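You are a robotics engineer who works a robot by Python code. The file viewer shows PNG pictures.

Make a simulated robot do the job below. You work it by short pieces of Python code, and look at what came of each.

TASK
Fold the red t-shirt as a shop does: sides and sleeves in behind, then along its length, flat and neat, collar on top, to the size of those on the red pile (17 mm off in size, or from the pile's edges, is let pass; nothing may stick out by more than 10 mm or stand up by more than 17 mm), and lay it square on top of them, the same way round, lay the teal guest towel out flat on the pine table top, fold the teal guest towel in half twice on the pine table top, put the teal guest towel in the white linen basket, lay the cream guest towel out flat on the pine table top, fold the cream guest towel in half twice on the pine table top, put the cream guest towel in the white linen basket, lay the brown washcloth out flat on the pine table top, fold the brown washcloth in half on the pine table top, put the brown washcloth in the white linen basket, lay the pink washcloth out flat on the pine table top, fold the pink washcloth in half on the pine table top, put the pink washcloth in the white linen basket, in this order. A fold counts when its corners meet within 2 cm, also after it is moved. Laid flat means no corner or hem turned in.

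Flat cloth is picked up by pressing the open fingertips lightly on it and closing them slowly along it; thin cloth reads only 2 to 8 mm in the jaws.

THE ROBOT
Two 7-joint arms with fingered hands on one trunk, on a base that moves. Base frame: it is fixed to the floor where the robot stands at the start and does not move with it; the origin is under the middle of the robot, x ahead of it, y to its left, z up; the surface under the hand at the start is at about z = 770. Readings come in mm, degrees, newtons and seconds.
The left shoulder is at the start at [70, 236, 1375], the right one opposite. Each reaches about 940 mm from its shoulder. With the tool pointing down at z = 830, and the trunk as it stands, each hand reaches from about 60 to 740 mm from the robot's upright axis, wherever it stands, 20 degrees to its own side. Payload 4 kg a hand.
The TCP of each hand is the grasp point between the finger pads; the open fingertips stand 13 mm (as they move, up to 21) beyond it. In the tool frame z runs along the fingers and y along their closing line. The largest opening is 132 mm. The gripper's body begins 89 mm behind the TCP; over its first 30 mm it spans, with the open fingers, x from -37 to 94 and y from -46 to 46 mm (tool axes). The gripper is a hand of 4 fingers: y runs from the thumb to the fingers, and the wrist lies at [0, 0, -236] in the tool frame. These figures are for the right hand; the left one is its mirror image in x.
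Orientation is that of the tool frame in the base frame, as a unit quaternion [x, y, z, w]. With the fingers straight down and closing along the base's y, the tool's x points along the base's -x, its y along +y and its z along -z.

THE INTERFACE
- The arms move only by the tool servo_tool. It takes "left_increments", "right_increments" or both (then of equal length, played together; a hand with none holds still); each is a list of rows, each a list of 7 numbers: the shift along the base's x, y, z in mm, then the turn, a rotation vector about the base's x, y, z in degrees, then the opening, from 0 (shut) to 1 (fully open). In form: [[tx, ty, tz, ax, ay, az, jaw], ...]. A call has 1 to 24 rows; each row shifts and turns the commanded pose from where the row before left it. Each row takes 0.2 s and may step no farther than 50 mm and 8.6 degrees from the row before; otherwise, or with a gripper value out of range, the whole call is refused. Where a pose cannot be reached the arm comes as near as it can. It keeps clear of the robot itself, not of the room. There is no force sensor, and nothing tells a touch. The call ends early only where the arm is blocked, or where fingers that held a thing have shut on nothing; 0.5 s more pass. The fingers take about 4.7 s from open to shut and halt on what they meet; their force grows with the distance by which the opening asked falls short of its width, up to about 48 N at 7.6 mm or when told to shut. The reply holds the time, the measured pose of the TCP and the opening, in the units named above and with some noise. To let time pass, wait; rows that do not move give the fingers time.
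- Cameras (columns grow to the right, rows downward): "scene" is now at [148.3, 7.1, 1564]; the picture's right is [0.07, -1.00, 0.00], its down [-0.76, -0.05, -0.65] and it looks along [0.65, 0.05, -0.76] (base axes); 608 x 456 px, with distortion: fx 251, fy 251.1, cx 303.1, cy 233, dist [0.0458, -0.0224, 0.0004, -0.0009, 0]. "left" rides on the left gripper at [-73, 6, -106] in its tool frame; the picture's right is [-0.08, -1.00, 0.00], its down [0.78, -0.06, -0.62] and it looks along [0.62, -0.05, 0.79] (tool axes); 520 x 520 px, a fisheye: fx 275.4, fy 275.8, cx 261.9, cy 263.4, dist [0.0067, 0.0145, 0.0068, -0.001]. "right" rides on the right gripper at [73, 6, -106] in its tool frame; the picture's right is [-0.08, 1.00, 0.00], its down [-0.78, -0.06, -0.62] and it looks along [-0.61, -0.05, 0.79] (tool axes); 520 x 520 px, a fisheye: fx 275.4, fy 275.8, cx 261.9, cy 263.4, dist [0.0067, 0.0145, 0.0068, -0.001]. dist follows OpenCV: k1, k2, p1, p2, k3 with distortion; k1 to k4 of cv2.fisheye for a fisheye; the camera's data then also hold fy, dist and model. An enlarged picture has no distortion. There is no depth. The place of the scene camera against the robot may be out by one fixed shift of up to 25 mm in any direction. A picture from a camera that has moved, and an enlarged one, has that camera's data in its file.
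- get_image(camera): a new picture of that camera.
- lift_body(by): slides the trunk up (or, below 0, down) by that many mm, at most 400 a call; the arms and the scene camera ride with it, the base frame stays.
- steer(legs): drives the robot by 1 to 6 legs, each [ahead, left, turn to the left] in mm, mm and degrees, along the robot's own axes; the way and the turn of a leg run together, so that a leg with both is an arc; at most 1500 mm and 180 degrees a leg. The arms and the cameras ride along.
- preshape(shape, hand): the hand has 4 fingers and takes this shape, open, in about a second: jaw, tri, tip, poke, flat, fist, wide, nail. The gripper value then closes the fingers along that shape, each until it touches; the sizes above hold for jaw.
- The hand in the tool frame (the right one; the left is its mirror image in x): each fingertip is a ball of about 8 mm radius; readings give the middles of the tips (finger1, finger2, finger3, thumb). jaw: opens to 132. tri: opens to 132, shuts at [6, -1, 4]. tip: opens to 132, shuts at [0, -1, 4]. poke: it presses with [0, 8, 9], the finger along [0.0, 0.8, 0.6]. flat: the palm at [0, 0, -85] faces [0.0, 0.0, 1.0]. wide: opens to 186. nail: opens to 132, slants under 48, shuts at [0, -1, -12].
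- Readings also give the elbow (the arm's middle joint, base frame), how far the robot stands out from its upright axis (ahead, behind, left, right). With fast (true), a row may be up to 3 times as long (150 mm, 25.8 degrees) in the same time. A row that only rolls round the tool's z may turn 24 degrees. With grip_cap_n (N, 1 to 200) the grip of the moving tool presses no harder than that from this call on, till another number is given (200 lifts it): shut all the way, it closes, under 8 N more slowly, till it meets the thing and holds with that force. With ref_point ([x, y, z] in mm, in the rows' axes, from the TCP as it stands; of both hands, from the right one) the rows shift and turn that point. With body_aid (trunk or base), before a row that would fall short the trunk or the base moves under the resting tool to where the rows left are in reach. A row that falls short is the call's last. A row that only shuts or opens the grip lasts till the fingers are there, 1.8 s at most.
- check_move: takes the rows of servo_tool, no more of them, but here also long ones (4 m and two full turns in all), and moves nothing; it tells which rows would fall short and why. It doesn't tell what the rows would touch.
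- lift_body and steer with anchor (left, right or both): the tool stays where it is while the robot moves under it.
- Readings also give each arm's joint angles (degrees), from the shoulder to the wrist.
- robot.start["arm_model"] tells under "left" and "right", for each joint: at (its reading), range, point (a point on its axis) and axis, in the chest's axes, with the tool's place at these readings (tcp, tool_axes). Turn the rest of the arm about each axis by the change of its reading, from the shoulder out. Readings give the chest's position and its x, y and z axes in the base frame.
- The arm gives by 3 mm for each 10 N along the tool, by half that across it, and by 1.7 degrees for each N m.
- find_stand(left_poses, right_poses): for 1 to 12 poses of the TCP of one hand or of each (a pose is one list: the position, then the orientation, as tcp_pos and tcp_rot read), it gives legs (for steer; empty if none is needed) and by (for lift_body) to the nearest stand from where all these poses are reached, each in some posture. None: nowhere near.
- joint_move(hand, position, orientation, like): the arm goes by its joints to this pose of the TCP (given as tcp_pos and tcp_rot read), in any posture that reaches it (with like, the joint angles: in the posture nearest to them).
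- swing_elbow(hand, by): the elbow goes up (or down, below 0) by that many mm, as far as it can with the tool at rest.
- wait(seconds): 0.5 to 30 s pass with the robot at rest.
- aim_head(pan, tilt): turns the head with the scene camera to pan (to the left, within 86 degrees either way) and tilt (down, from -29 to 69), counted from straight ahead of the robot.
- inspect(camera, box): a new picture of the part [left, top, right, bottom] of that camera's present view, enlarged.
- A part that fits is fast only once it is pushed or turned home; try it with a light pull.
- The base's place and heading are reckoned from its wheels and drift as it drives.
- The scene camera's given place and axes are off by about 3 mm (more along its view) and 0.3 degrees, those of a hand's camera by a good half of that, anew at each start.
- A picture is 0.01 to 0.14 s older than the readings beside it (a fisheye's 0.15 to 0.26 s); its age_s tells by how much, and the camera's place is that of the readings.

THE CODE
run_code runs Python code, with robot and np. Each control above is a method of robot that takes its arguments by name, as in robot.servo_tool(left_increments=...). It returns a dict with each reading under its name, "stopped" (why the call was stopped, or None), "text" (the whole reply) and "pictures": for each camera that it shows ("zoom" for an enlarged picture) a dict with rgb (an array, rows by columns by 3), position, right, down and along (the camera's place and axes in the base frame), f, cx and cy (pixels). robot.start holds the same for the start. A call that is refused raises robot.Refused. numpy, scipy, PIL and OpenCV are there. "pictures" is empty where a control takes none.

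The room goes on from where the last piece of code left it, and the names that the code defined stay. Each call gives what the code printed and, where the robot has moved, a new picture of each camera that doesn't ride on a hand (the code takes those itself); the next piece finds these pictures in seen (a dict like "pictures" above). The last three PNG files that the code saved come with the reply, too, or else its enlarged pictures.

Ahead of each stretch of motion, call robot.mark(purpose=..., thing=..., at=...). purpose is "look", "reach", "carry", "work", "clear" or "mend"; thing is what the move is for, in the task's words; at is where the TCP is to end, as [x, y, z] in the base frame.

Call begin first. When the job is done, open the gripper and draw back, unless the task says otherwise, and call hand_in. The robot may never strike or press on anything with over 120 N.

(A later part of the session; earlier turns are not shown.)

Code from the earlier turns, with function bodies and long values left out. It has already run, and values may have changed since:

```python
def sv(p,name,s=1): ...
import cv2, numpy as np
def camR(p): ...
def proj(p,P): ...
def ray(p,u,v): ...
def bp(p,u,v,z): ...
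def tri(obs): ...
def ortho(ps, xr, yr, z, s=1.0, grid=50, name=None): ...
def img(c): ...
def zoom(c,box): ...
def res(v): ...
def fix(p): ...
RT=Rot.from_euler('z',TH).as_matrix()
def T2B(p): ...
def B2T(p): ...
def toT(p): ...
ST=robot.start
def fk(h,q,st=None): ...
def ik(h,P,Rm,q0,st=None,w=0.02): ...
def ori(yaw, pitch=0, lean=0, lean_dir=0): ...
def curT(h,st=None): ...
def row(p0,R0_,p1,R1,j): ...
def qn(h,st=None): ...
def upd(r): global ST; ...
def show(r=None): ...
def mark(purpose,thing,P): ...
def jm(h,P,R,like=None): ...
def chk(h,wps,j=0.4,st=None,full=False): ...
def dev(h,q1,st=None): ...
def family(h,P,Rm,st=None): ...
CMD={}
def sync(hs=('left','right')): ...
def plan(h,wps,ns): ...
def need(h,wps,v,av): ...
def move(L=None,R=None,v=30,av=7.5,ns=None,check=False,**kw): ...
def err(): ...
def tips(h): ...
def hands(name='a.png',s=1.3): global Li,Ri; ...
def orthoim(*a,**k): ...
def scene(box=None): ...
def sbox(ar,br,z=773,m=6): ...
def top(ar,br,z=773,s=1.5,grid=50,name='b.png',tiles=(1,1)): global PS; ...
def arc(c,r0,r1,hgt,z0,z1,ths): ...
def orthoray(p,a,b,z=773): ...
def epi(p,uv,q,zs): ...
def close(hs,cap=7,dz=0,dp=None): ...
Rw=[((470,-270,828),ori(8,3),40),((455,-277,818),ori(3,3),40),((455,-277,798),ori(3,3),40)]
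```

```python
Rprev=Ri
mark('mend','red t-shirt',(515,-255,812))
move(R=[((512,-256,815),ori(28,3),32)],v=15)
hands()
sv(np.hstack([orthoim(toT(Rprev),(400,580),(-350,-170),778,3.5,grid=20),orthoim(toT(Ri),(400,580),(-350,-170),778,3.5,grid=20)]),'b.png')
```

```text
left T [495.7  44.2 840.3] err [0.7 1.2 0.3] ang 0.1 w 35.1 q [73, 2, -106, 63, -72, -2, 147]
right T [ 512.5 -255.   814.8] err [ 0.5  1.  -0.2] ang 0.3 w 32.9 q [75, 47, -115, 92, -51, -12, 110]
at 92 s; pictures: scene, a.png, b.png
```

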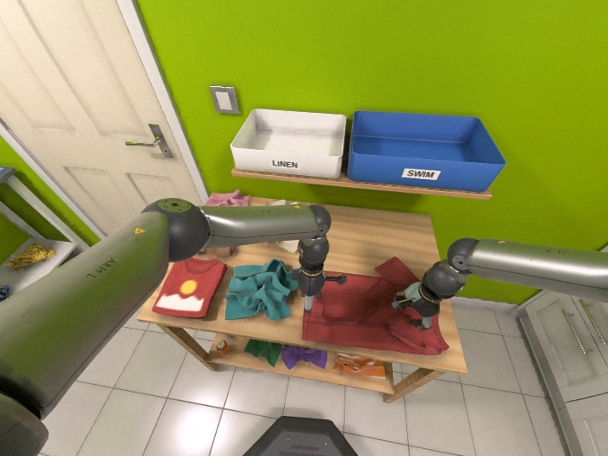

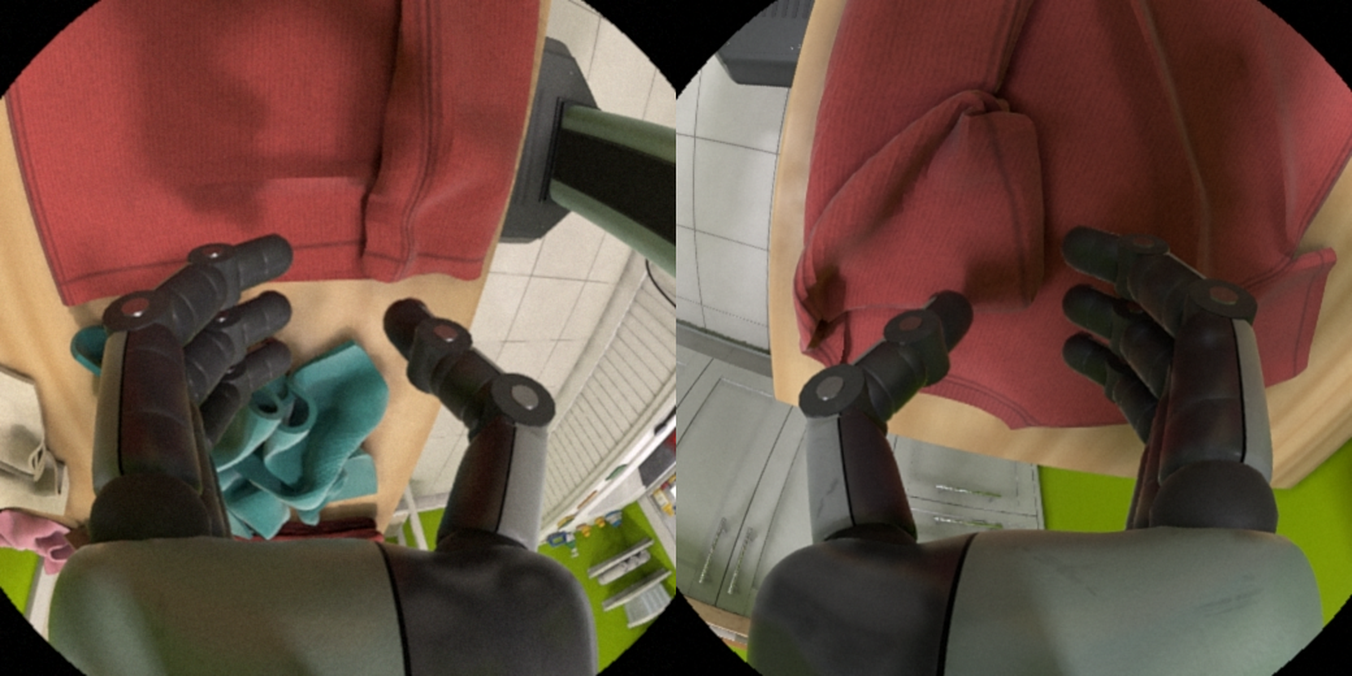

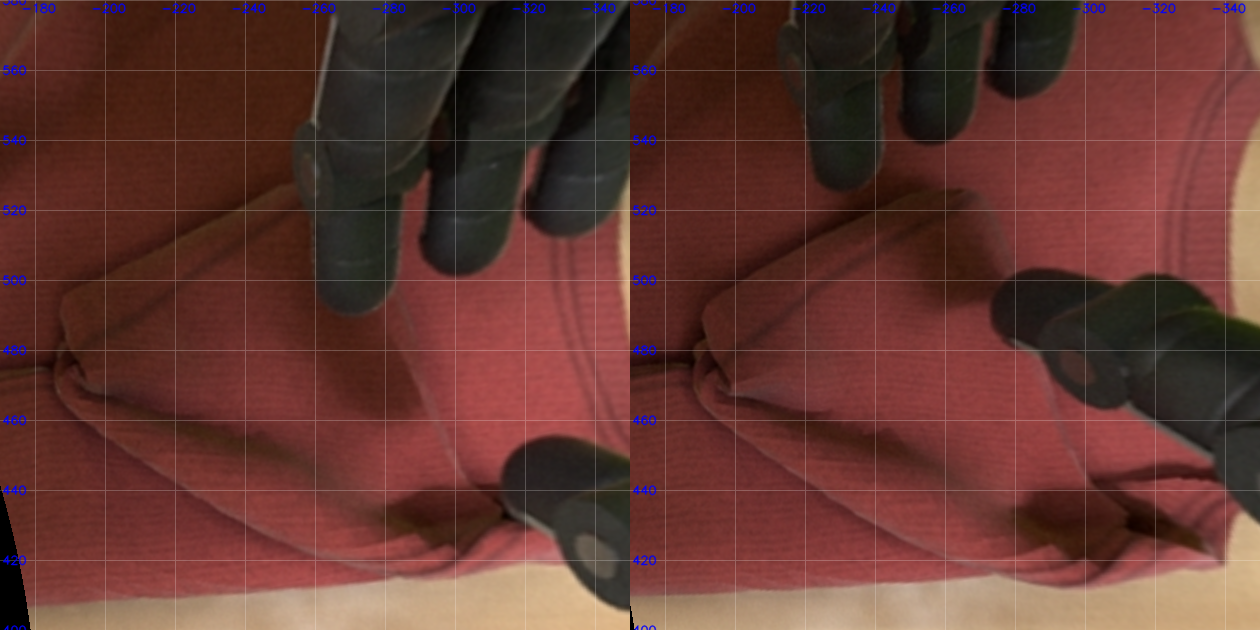

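```python
sync(['right'])
mark('mend','red t-shirt',(536,-232,790))
move(R=[((492,-246,800),ori(21,-8),14),((492,-246,789),None,14)],v=[12,5])
print(tips('right'))
move(R=[((537,-232,789),None,14)],v=7)
hands('c.png')
move(R=[((552,-230,825),ori(21,0),24)],v=12)
hands();top((340,800),(-430,130),s=2,tiles=(1,2));
```

```text
left T [495.6  44.1 840.5] err [0.6 1.1 0.5] ang 0.1 w 35.1 q [73, 2, -106, 63, -72, -2, 147]
right T [ 492.6 -246.6  789.3] err [ 0.6 -0.6  0.3] ang 0.4 w 15.5 q [72, 38, -114, 81, -60, -5, 117]
[[ 497.1 -219.6  782.6]
 [ 505.2 -241.2  782.2]
 [ 513.3 -264.   782. ]
 [ 477.7 -252.2  788.5]]
left T [495.7  44.3 840.3] err [0.7 1.3 0.3] ang 0.1 w 35.1 q [73, 2, -106, 63, -72, -2, 147]
right T [ 537.  -232.2  789. ] err [-0.  -0.2  0. ] ang 0.5 w 14.1 q [73, 31, -115, 69, -60, 1, 114]
left T [495.5  44.  840.6] err [0.5 1.  0.6] ang 0.1 w 35.1 q [73, 2, -106, 63, -72, -2, 147]
right T [ 552.7 -231.1  825.7] err [ 0.7 -1.1  0.7] ang 0.5 w 24.1 q [76, 39, -112, 81, -58, -7, 117]
at 97 s; pictures: scene, c.png, a.png, b.png
```

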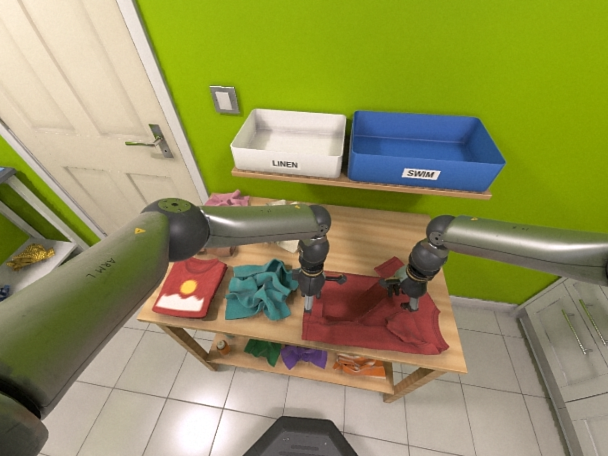

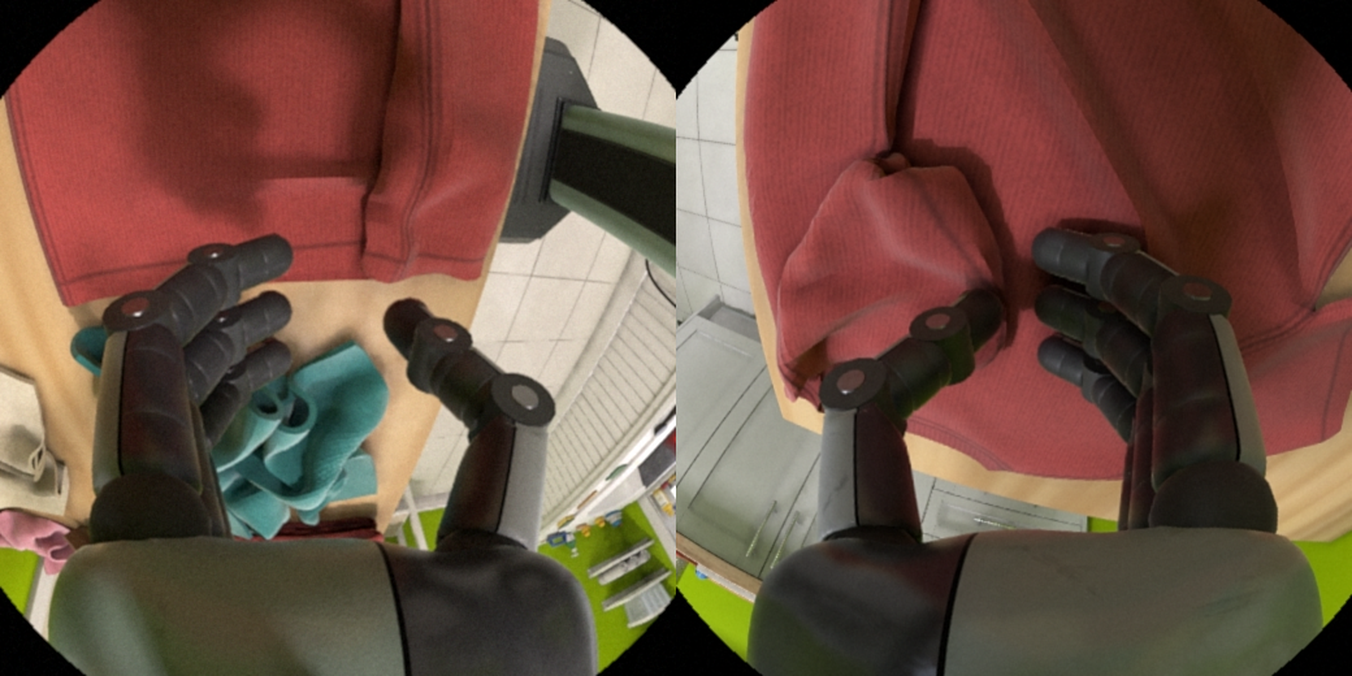

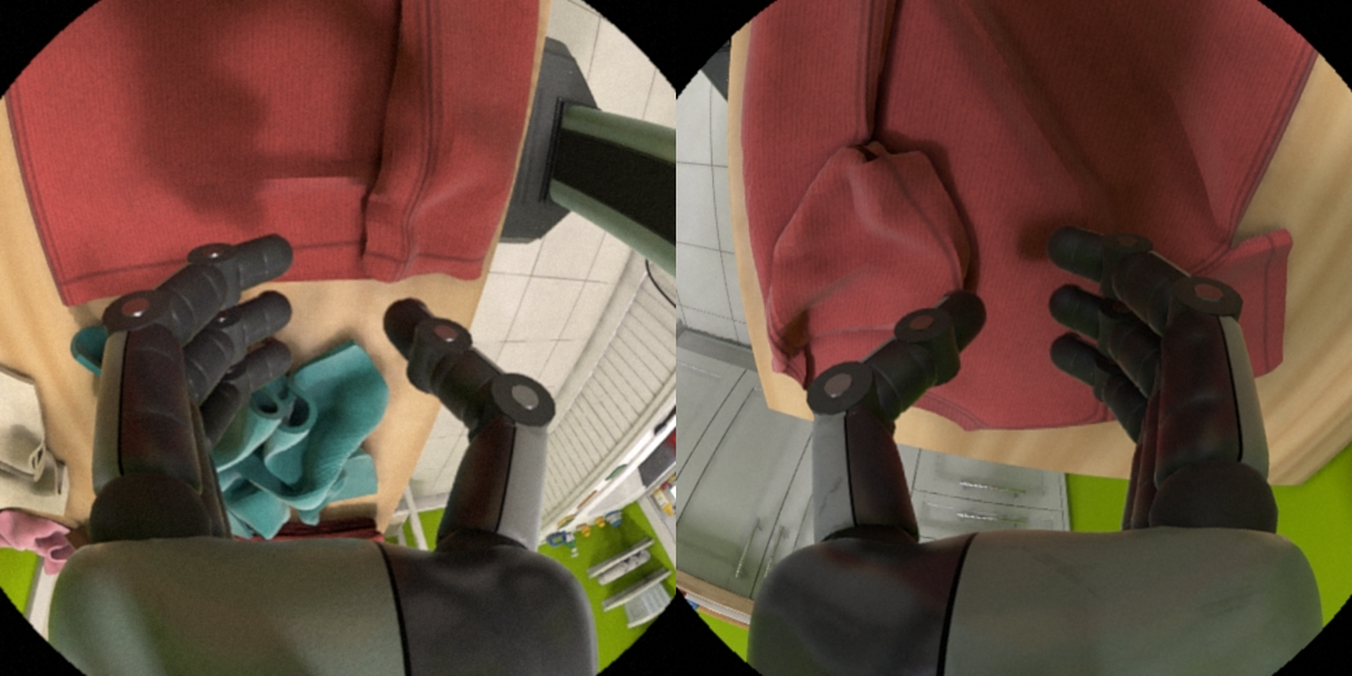

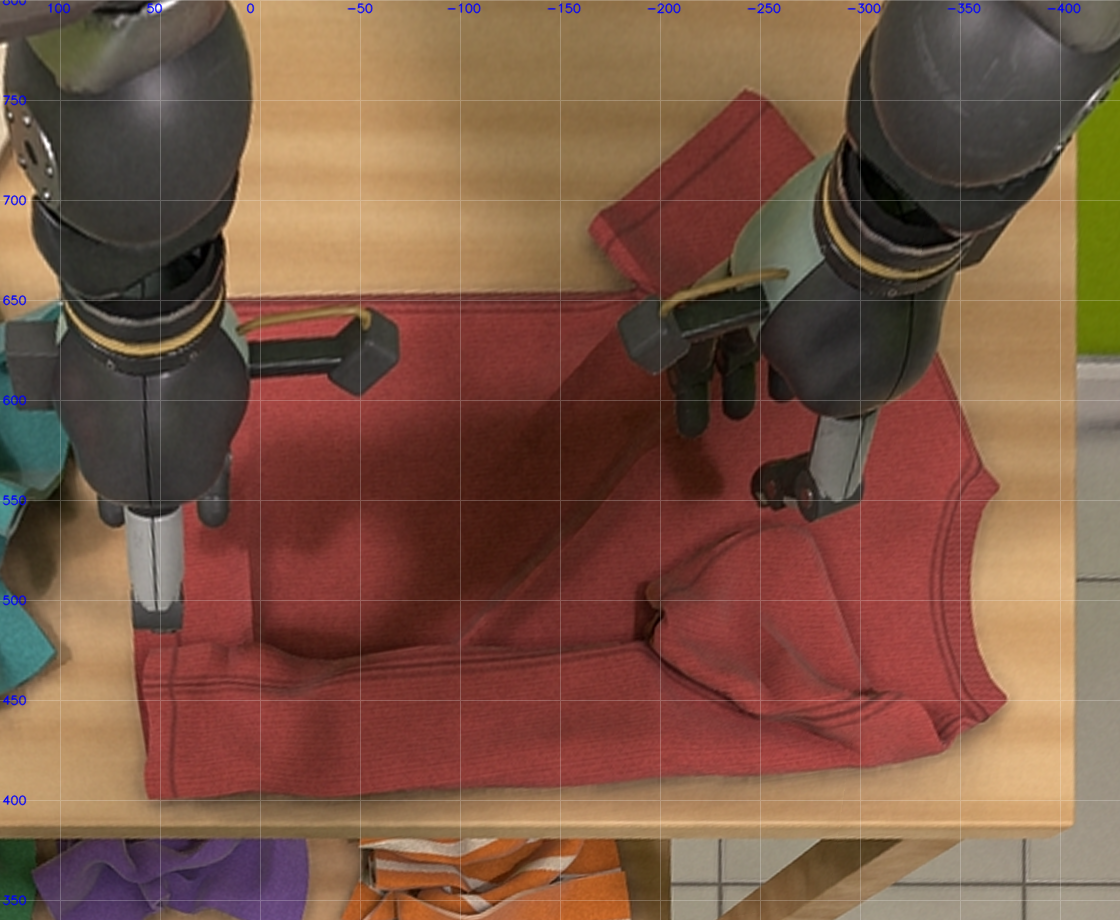

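```python
from scipy import ndimage as ndi
def sweep(views,ar,br,zs,s=1.0,win=5,shift=None):
    # views: list of lists of pictures (table frame)
    best=[]
    for z in zs:
        G=[];V=[]
        for ps in views:
            im=ortho(ps,ar,br,z,s,grid=0).astype(np.float32);g=np.log(im.sum(2)+20);V.append(im.sum(2)>0)
            g=ndi.gaussian_filter(g,0.8*s)-ndi.gaussian_filter(g,4*s);G.append(g)
        sc=0;n=0
        for i in range(len(G)):
            for j in range(i+1,len(G)):
                f=lambda x:ndi.gaussian_filter(x,win*s)
                sc=sc+f(G[i]*G[j])/np.sqrt((f(G[i]**2)+1e-6)*(f(G[j]**2)+1e-6))*(V[i]&V[j]);n+=1
        best.append(sc/n)
    best=np.array(best);return np.array(zs)[best.argmax(0)],best.max(0)
def hshow(H,C,base,ar,br,s,z0,z1,name,up=3,thr=0.45,step=20):
    col=cv2.applyColorMap(np.uint8(np.clip((H-z0)/(z1-z0),0,1)*255),cv2.COLORMAP_JET)[...,::-1].copy();col[C<thr]=0
    col=cv2.resize(col,None,fx=up,fy=up,interpolation=cv2.INTER_NEAREST)
    for i in range(int(step*s/2),H.shape[0],int(step*s)):
        for j in range(int(step*s/2),H.shape[1],int(step*s)):
            if C[i,j]>thr: cv2.putText(col,str(int(H[i,j]-773)),(j*up-6,i*up+4),0,0.42,(255,255,255),1,cv2.LINE_AA)
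    b=orthoim(base,ar,br,(z0+z1)/2-10,s*up,grid=step);h=min(b.shape[0],col.shape[0])
    sv(np.hstack([b[:h],col[:h]]),name)
sa=scene([365,290,450,360]);ra=toT(zoom('right',[60,80,290,310]))
ar,br=(400,580),(-380,-160)
H,C=sweep([[sa],[toT(Ri),ra]],ar,br,np.arange(770,815,1.0));hshow(H,C,[sa],ar,br,1,770,810,'a.png')
```

```text
at 97 s; pictures: a.png
```

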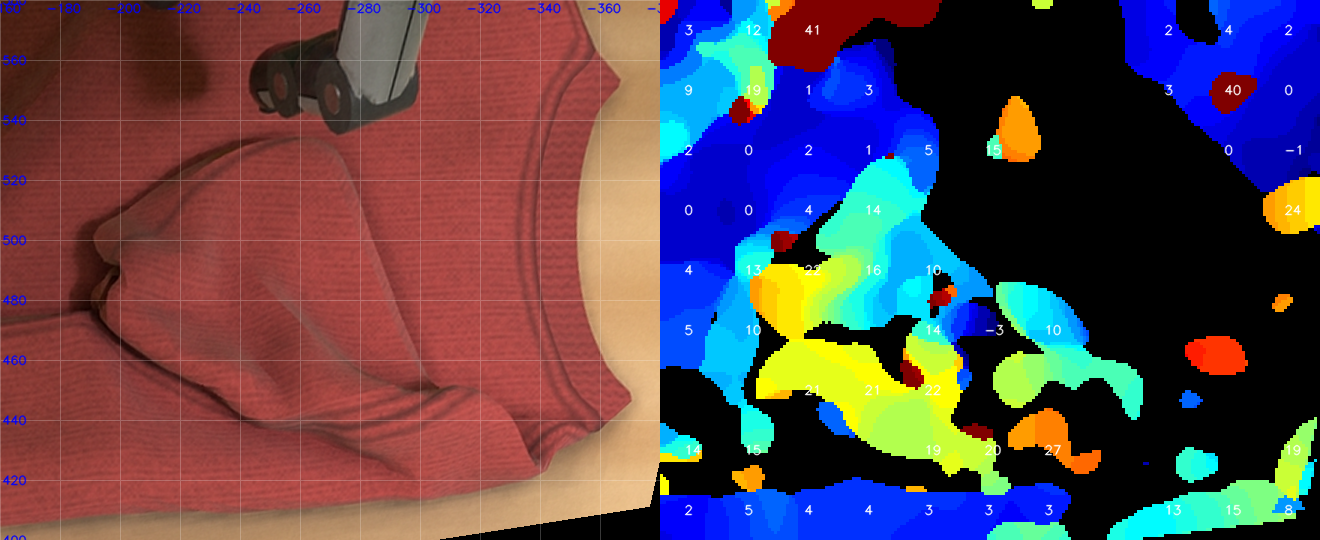

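```python
sync(['right'])
mark('mend','red t-shirt',(523,-248,787))
move(R=[((523,-248,803),ori(18,3),30),((523,-248,786.5),None,30)],v=[15,6])
close(['right'],dp={'right':(5,1.5,0)})
hands('c.png')
print(CMD['right'][0])
```

```text
left T [495.4  44.2 840.6] err [0.4 1.2 0.6] ang 0.1 w 35.1 q [73, 2, -106, 63, -72, -2, 147]
right T [ 522.7 -247.8  786.8] err [-0.3  0.2  0.3] ang 0.3 w 30.0 q [72, 43, -114, 85, -50, -12, 117]
left T [495.6  44.2 840.5] err [0.6 1.2 0.5] ang 0.1 w 35.1 q [73, 2, -106, 63, -72, -2, 147]
right T [ 528.  -246.1  785.8] err [-0.   0.4 -0.7] ang 0.3 w 11.8 q [71, 42, -114, 84, -50, -11, 117]
right w 5.9 [[23.3, 5.6, 3.8], [0.0, 11.1, 5.2], [-23.0, 7.7, 4.4], [-0.4, -8.7, 2.4]]
[ 528.  -246.5  786.5]
at 103 s; pictures: scene, c.png
```

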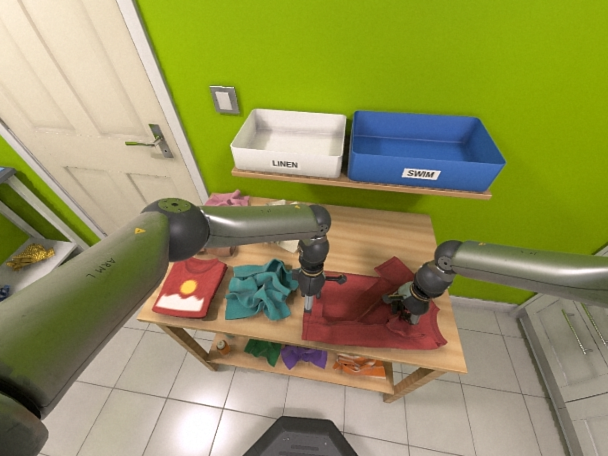

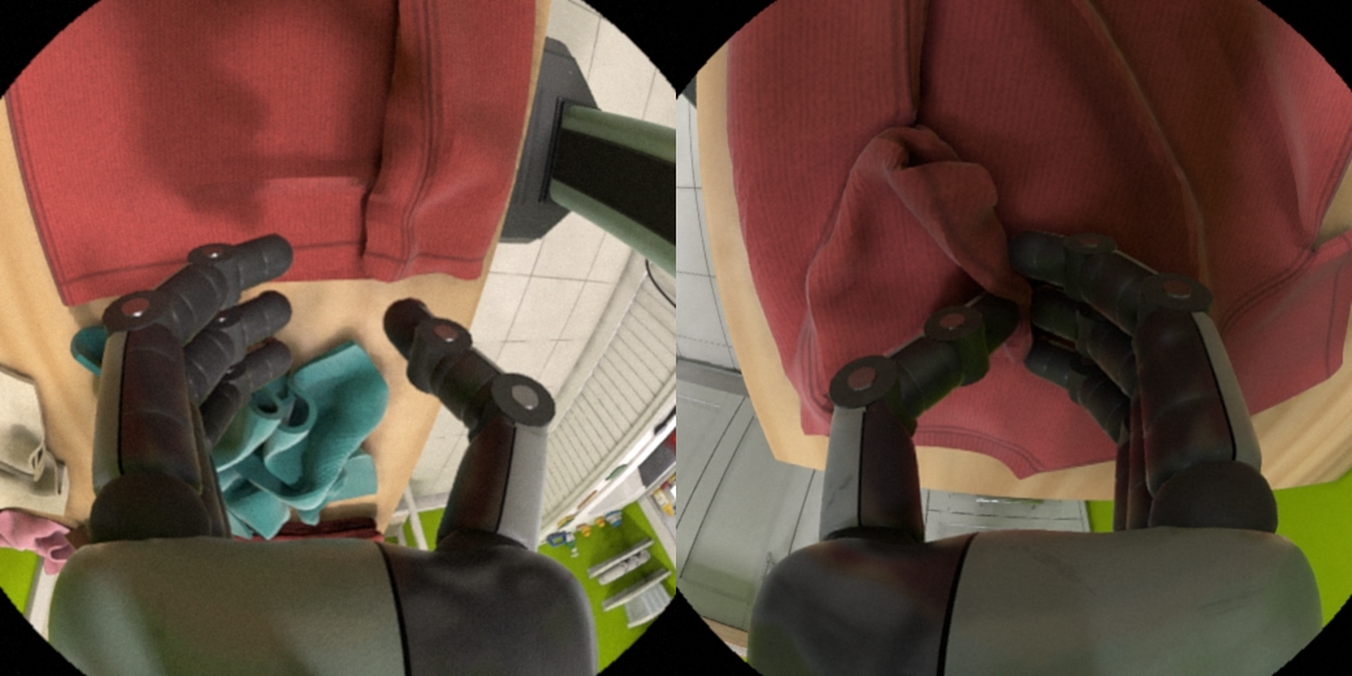

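```python
top((340,800),(-430,130),s=2,tiles=(1,2));
```

```text
at 103 s; pictures: b.png
```

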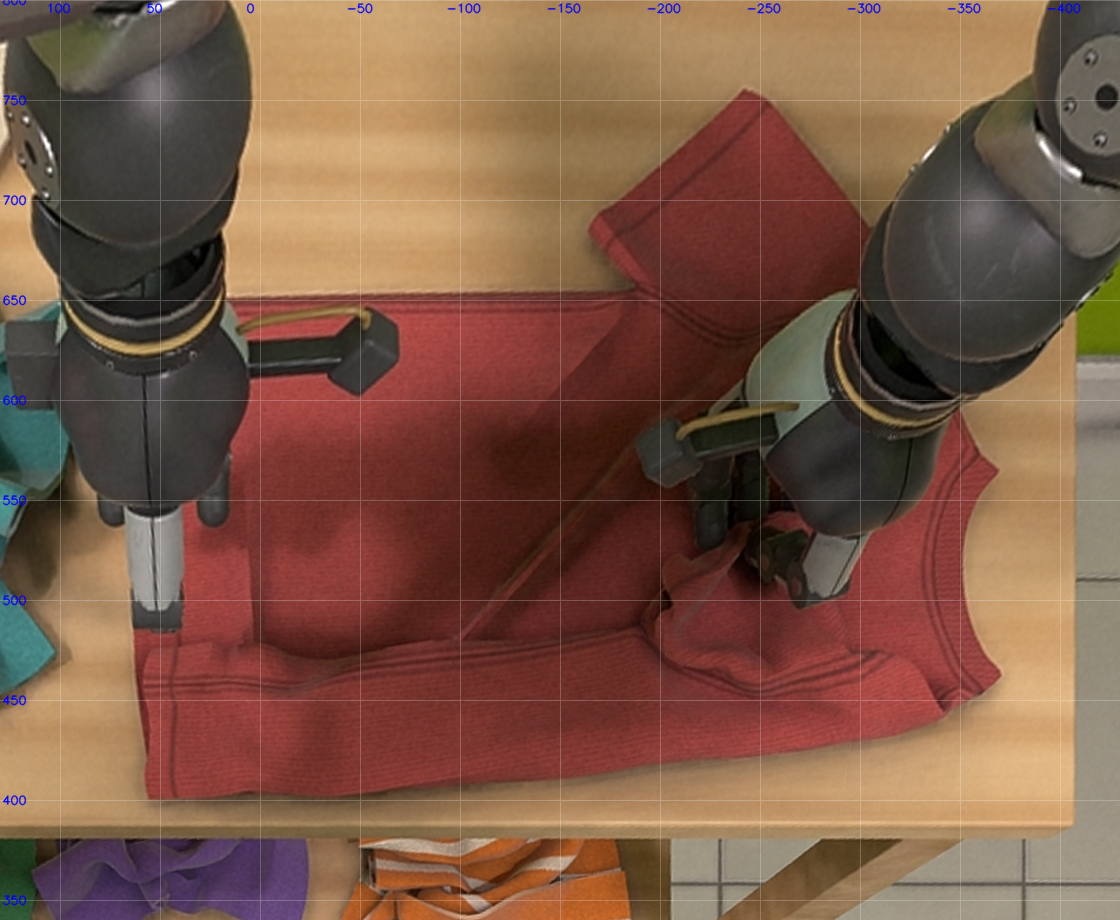

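```python
Rw=[((535,-245,799),ori(20,-3),0),((560,-240,797),ori(26,-18),0)]
move(R=Rw,check=True)
mark('mend','red t-shirt',Rw[-1][0])
move(R=Rw,v=8)
hands();top((340,800),(-430,130),s=2,tiles=(1,2));
```

```text
right 4 every row is in reach
left T [495.5  44.4 840.6] err [0.5 1.4 0.6] ang 0.1 w 35.1 q [73, 2, -106, 63, -72, -2, 147]
right T [ 561.7 -238.8  796.5] err [ 1.7  1.2 -0.5] ang 0.2 w 2.2 q [72, 15, -121, 40, -71, 17, 99]
at 105 s; pictures: scene, a.png, b.png
```

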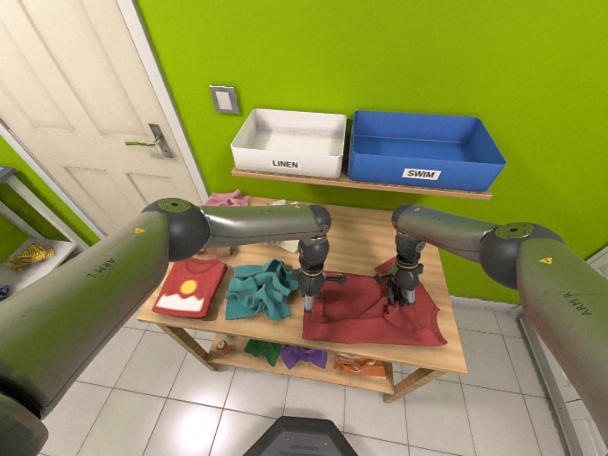

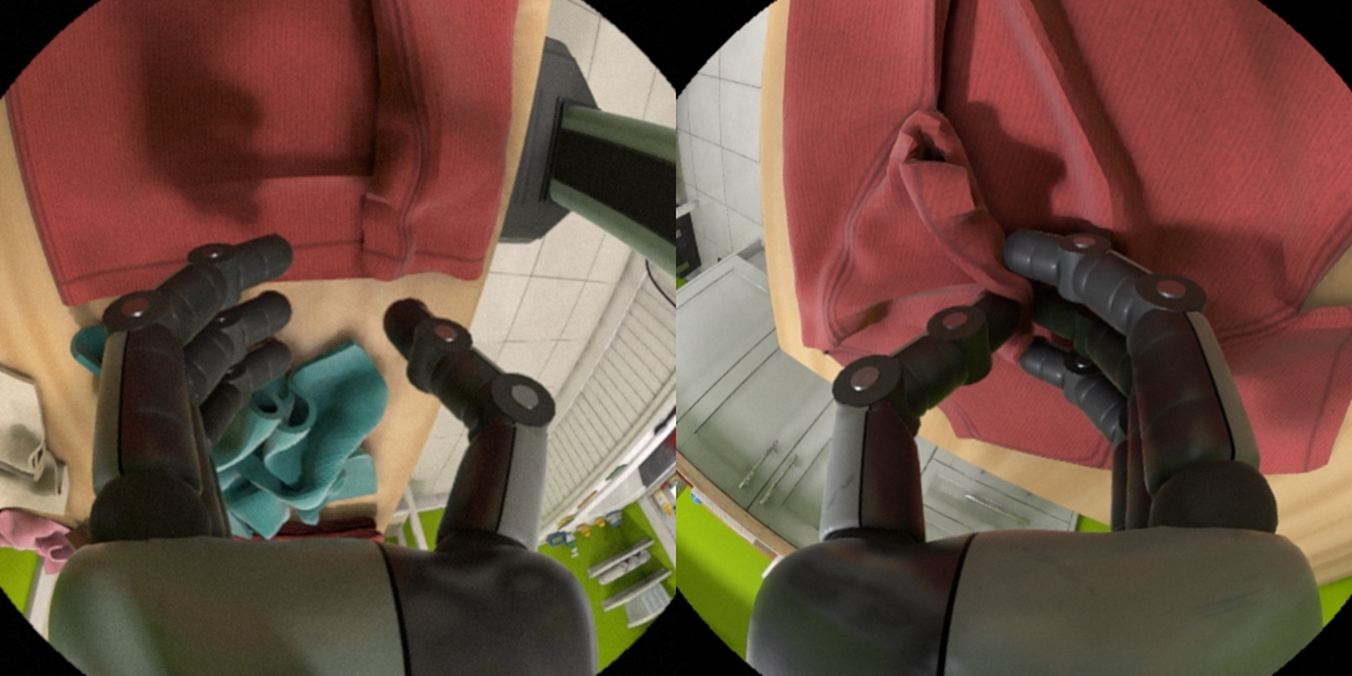

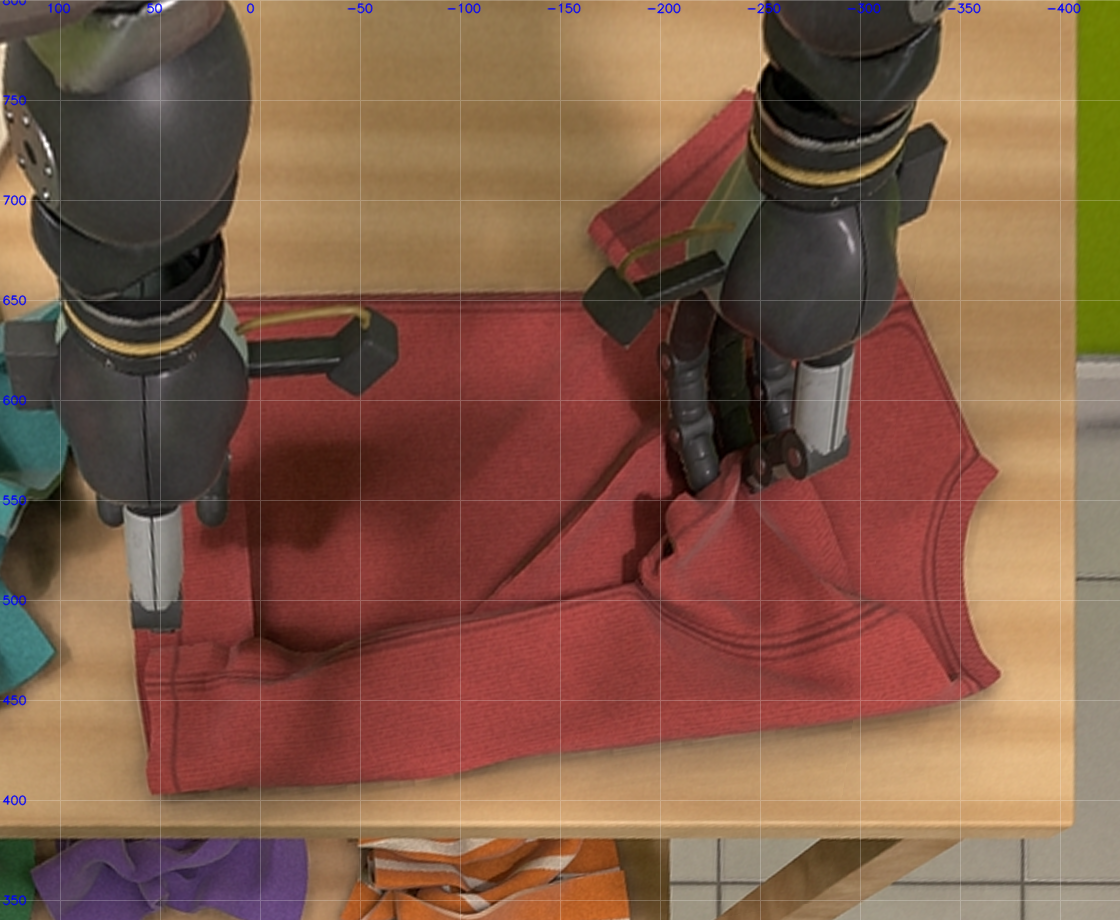

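```python
Rw=[((530,-243,826),ori(22,-12),0),((488,-248,850),ori(15,-5),0),((512,-246,818),ori(20,-12),0),((536,-243,797),ori(26,-20),0)]
move(R=Rw,check=True)
mark('mend','red t-shirt',Rw[-1][0])
move(R=Rw,v=14)
hands();top((340,800),(-430,130),s=2,tiles=(1,2));
```

```text
right 8 every row is in reach
left T [495.4  44.  840.6] err [0.4 1.  0.6] ang 0.1 w 35.1 q [73, 2, -106, 63, -72, -2, 147]
right T [ 536.5 -242.2  795.8] err [ 0.5  0.8 -1.2] ang 0.6 w 2.2 q [72, 18, -119, 47, -73, 14, 101]
at 108 s; pictures: scene, a.png, b.png
```

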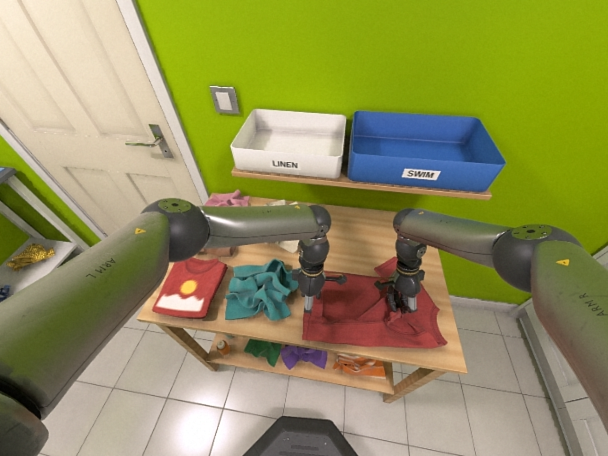

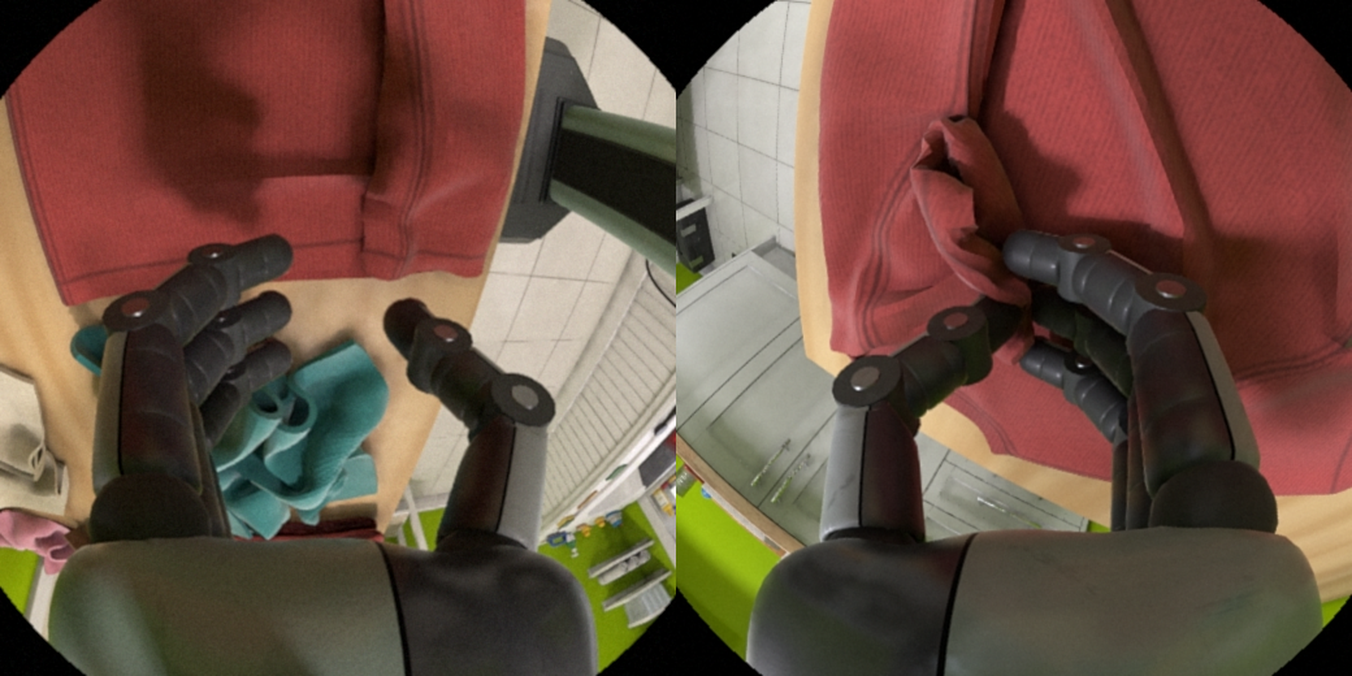

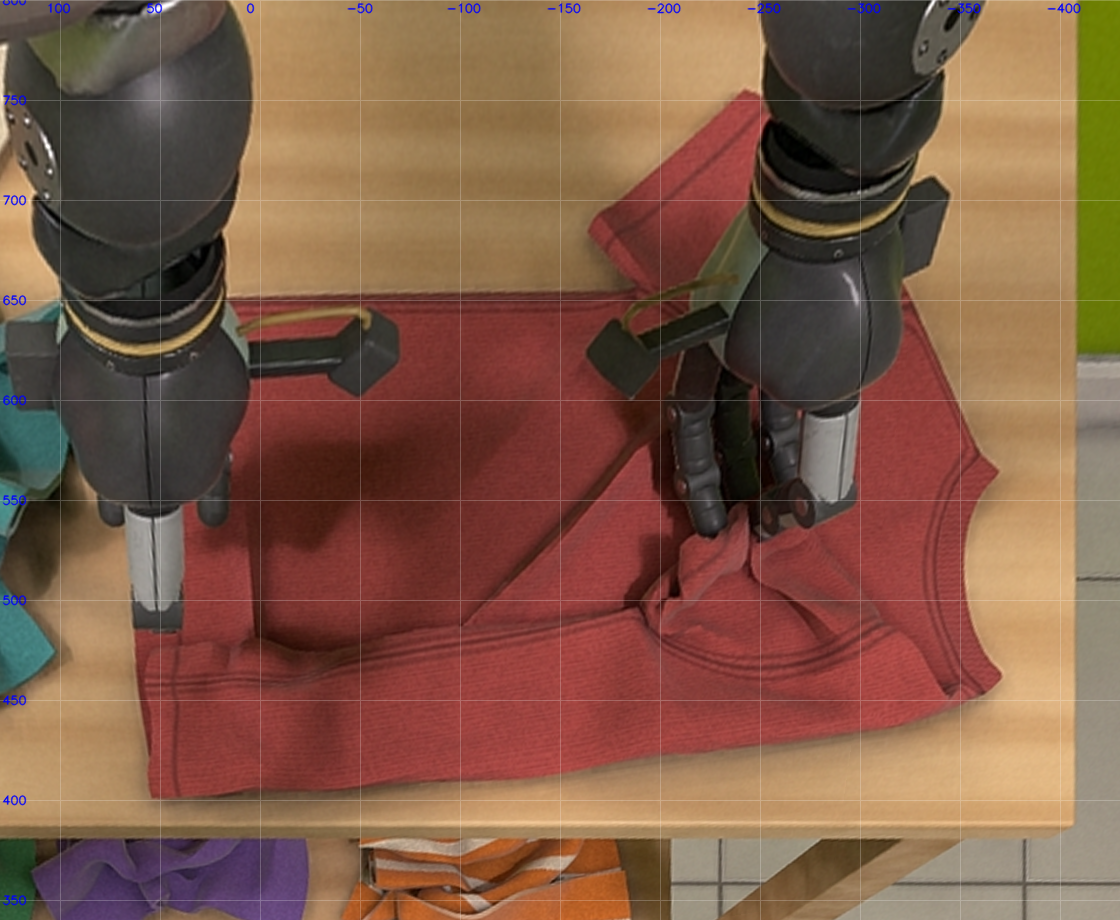

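```python
mark('clear','red t-shirt',(600,-225,825))
move(R=[((541,-241,795),None,14),((549,-237,794),ori(26,-12),26),((592,-222,793),ori(26,2),30),((612,-222,830),ori(30,3),32)],ns=[3,3,5,3])
hands();top((340,800),(-430,130),s=2,tiles=(1,2));
```

```text
left T [495.5  44.1 840.4] err [0.5 1.1 0.4] ang 0.1 w 35.1 q [73, 2, -106, 63, -72, -2, 147]
right T [ 612.3 -221.6  828.6] err [ 0.3  0.4 -1.4] ang 0.4 w 31.4 q [77, 33, -113, 68, -55, 0, 102]
at 112 s; pictures: scene, a.png, b.png
```

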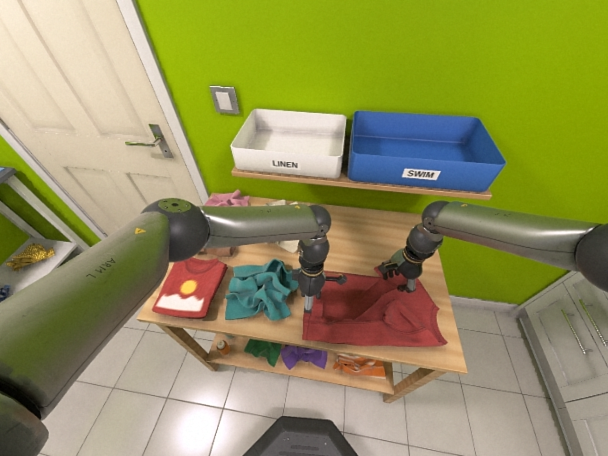

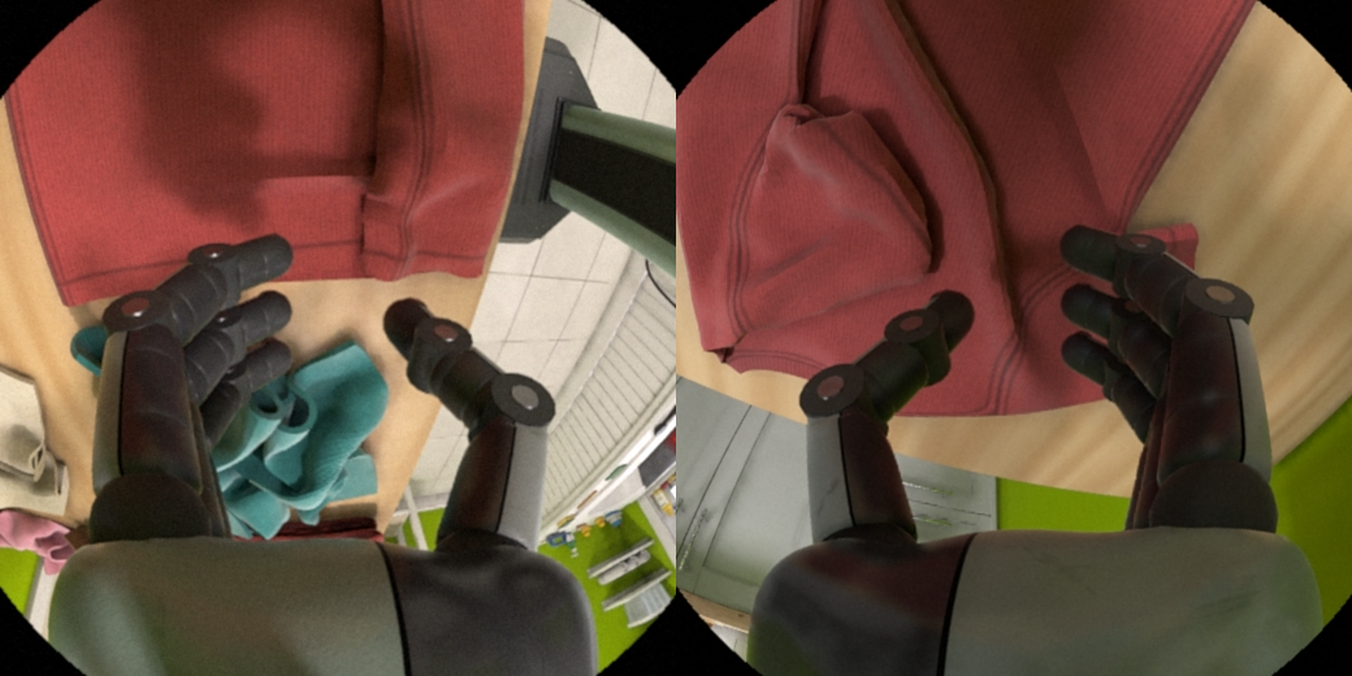

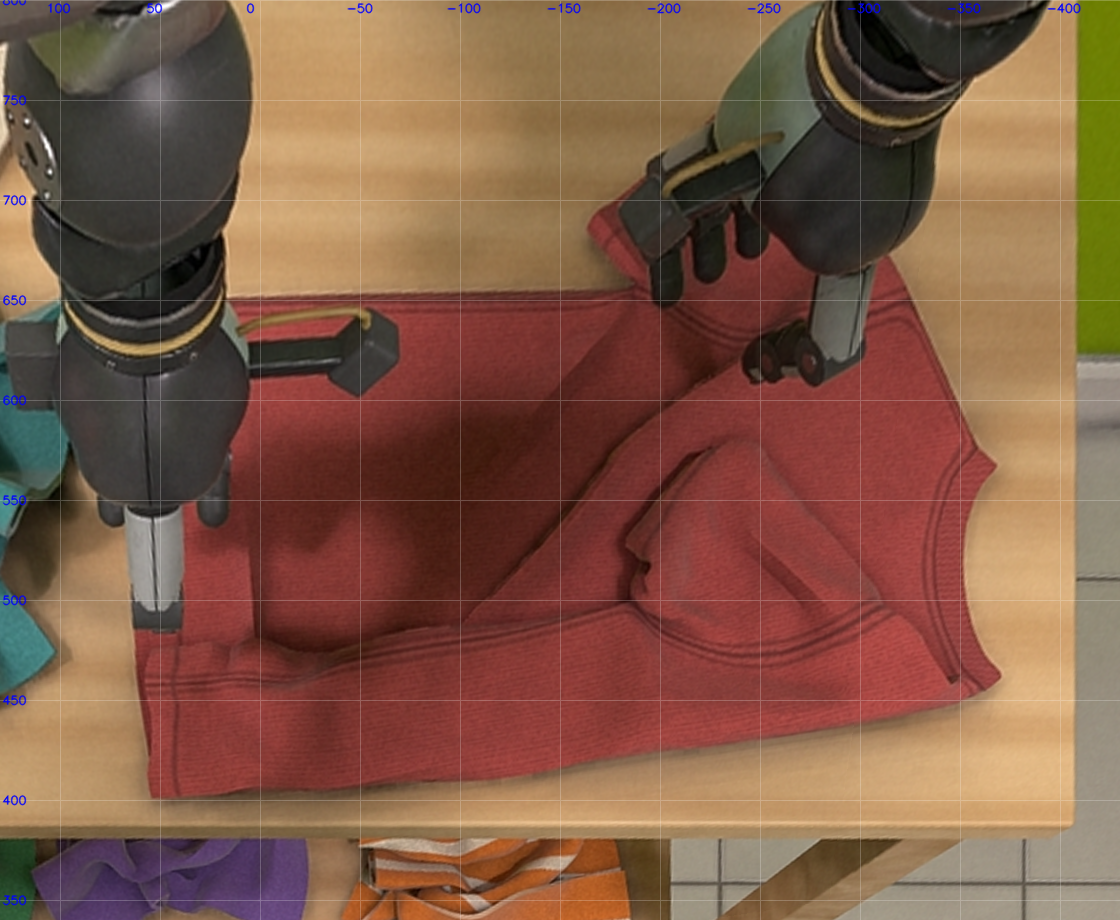

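```python
mark('reach','red t-shirt',curT('right')[0])
r=upd(robot.lift_body(by=-130,anchor='both'));sync();show()
def clear(h,st=None):
    st=st or ST
    p,R=fk(h,qn(h,st),st);pts=[(B2T(p[3]),55),(B2T(p[4]),35),(B2T(p[5]),40),(B2T(p[6]),38)]+[(B2T(p[3]*(1-s)+p[4]*s),42) for s in(.25,.5,.75)]
    out=[]
    for c,rad in pts:
        lo=np.array([755,-414,1079]);hi=np.array([1020,328,1185]);out.append(np.linalg.norm(np.maximum(0,np.maximum(lo-c,c-hi)))-rad)
    return np.array(out)
print(clear('left'),clear('right'))
Rw=[((690,-235,812),ori(38,5),30),((728,-240,797),ori(41,4),30),((728,-240,785),ori(41,3),30)]
Lw=[((590,45,822),ori(0,3),30),((636,47,800),ori(0,3),30),((636,47,787),ori(0,3),30)]
move(L=Lw,R=Rw,check=True)
for P,Rm,w in Rw:
    q,e=ik('right',T2B(P),RT@Rm,qn('right'));s=dict(ST);s['right_joint angles']=q;print(q,e,clear('right',s),B2T(fk('right',q)[0][4]))
```

```text
t 114.1 stopped None base [-0.2, -2.5, -0.2] chest [5.2, -1.2, 1248.7]
left T [495.5  44.1 840.7] y [0.99, 0.0, -0.14] z [-0.14, -0.0, -0.99] w 35.1 q [83.7, 7.3, -98.1, 78.1, -83.2, 2.7, 155.9] elb [ 393.3  283.7 1206. ]
right T [ 611.7 -221.2  829.7] y [0.87, 0.5, 0.05] z [0.04, 0.03, -1.0] w 31.4 q [90.3, 39.8, -110.0, 83.2, -67.5, 1.7, 108.9] elb [ 391.8 -402.8 1240.1]
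[305.9 187.8 190.  206.1 284.  249.6 215.2] [310.7 126.2 116.5 129.5 271.1 219.6 169.3]
left 7 every row is in reach
right 7 every row is in reach
[  88.7   29.2 -116.    58.   -61.2   12.7   89.8] 0.011792324117108689 [283.3  62.1  47.1  78.  234.5 174.4 114.8] [ 657.9 -238.2 1123.7]
[  87.4   16.9 -131.9   38.1  -53.7   30.6   87.2] 0.038574642742849594 [266.5  32.8  20.8  69.5 215.2 152.1  88.9] [ 687.2 -222.5 1100.3]
[  86.2   14.4 -137.1   35.2  -50.6   34.7   89.9] 0.045886359487790435 [265.3  33.2  28.5  80.  214.9 152.   89.1] [ 686.8 -216.6 1085.5]
at 114 s; pictures: scene
```

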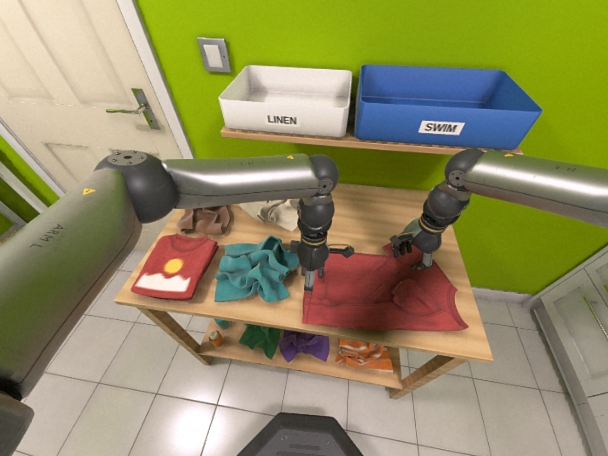

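```python
Rw=[((690,-233,812),ori(38,8),30),((727,-240,799),ori(41,6),30)]
Lw=[((595,45,822),ori(0,2),30),((636,47,801),ori(0,3),30)]
mark('reach','red t-shirt',Rw[-1][0])
move(L=Lw,R=Rw,v=[25,14])
print(clear('left'),clear('right'))
hands()
sv(np.hstack([orthoim(toT(Li),(560,720),(-40,120),774,4,grid=20),orthoim(toT(Ri),(630,790),(-310,-150),774,4,grid=20)]),'b.png')
```

```text
left T [636.4  46.7 800.1] err [ 0.4 -0.3 -0.9] ang 0.3 w 30.7 q [85, -6, -113, 44, -69, 10, 139]
right T [ 727.4 -239.9  798.4] err [ 0.4  0.1 -0.6] ang 0.5 w 30.0 q [86, 23, -116, 42, -60, 18, 80]
[304.5 111.5  98.7 123.1 264.  210.8 157.6] [271.6  34.7  26.5  70.  220.  155.9  91.8]
at 117 s; pictures: scene, a.png, b.png
```

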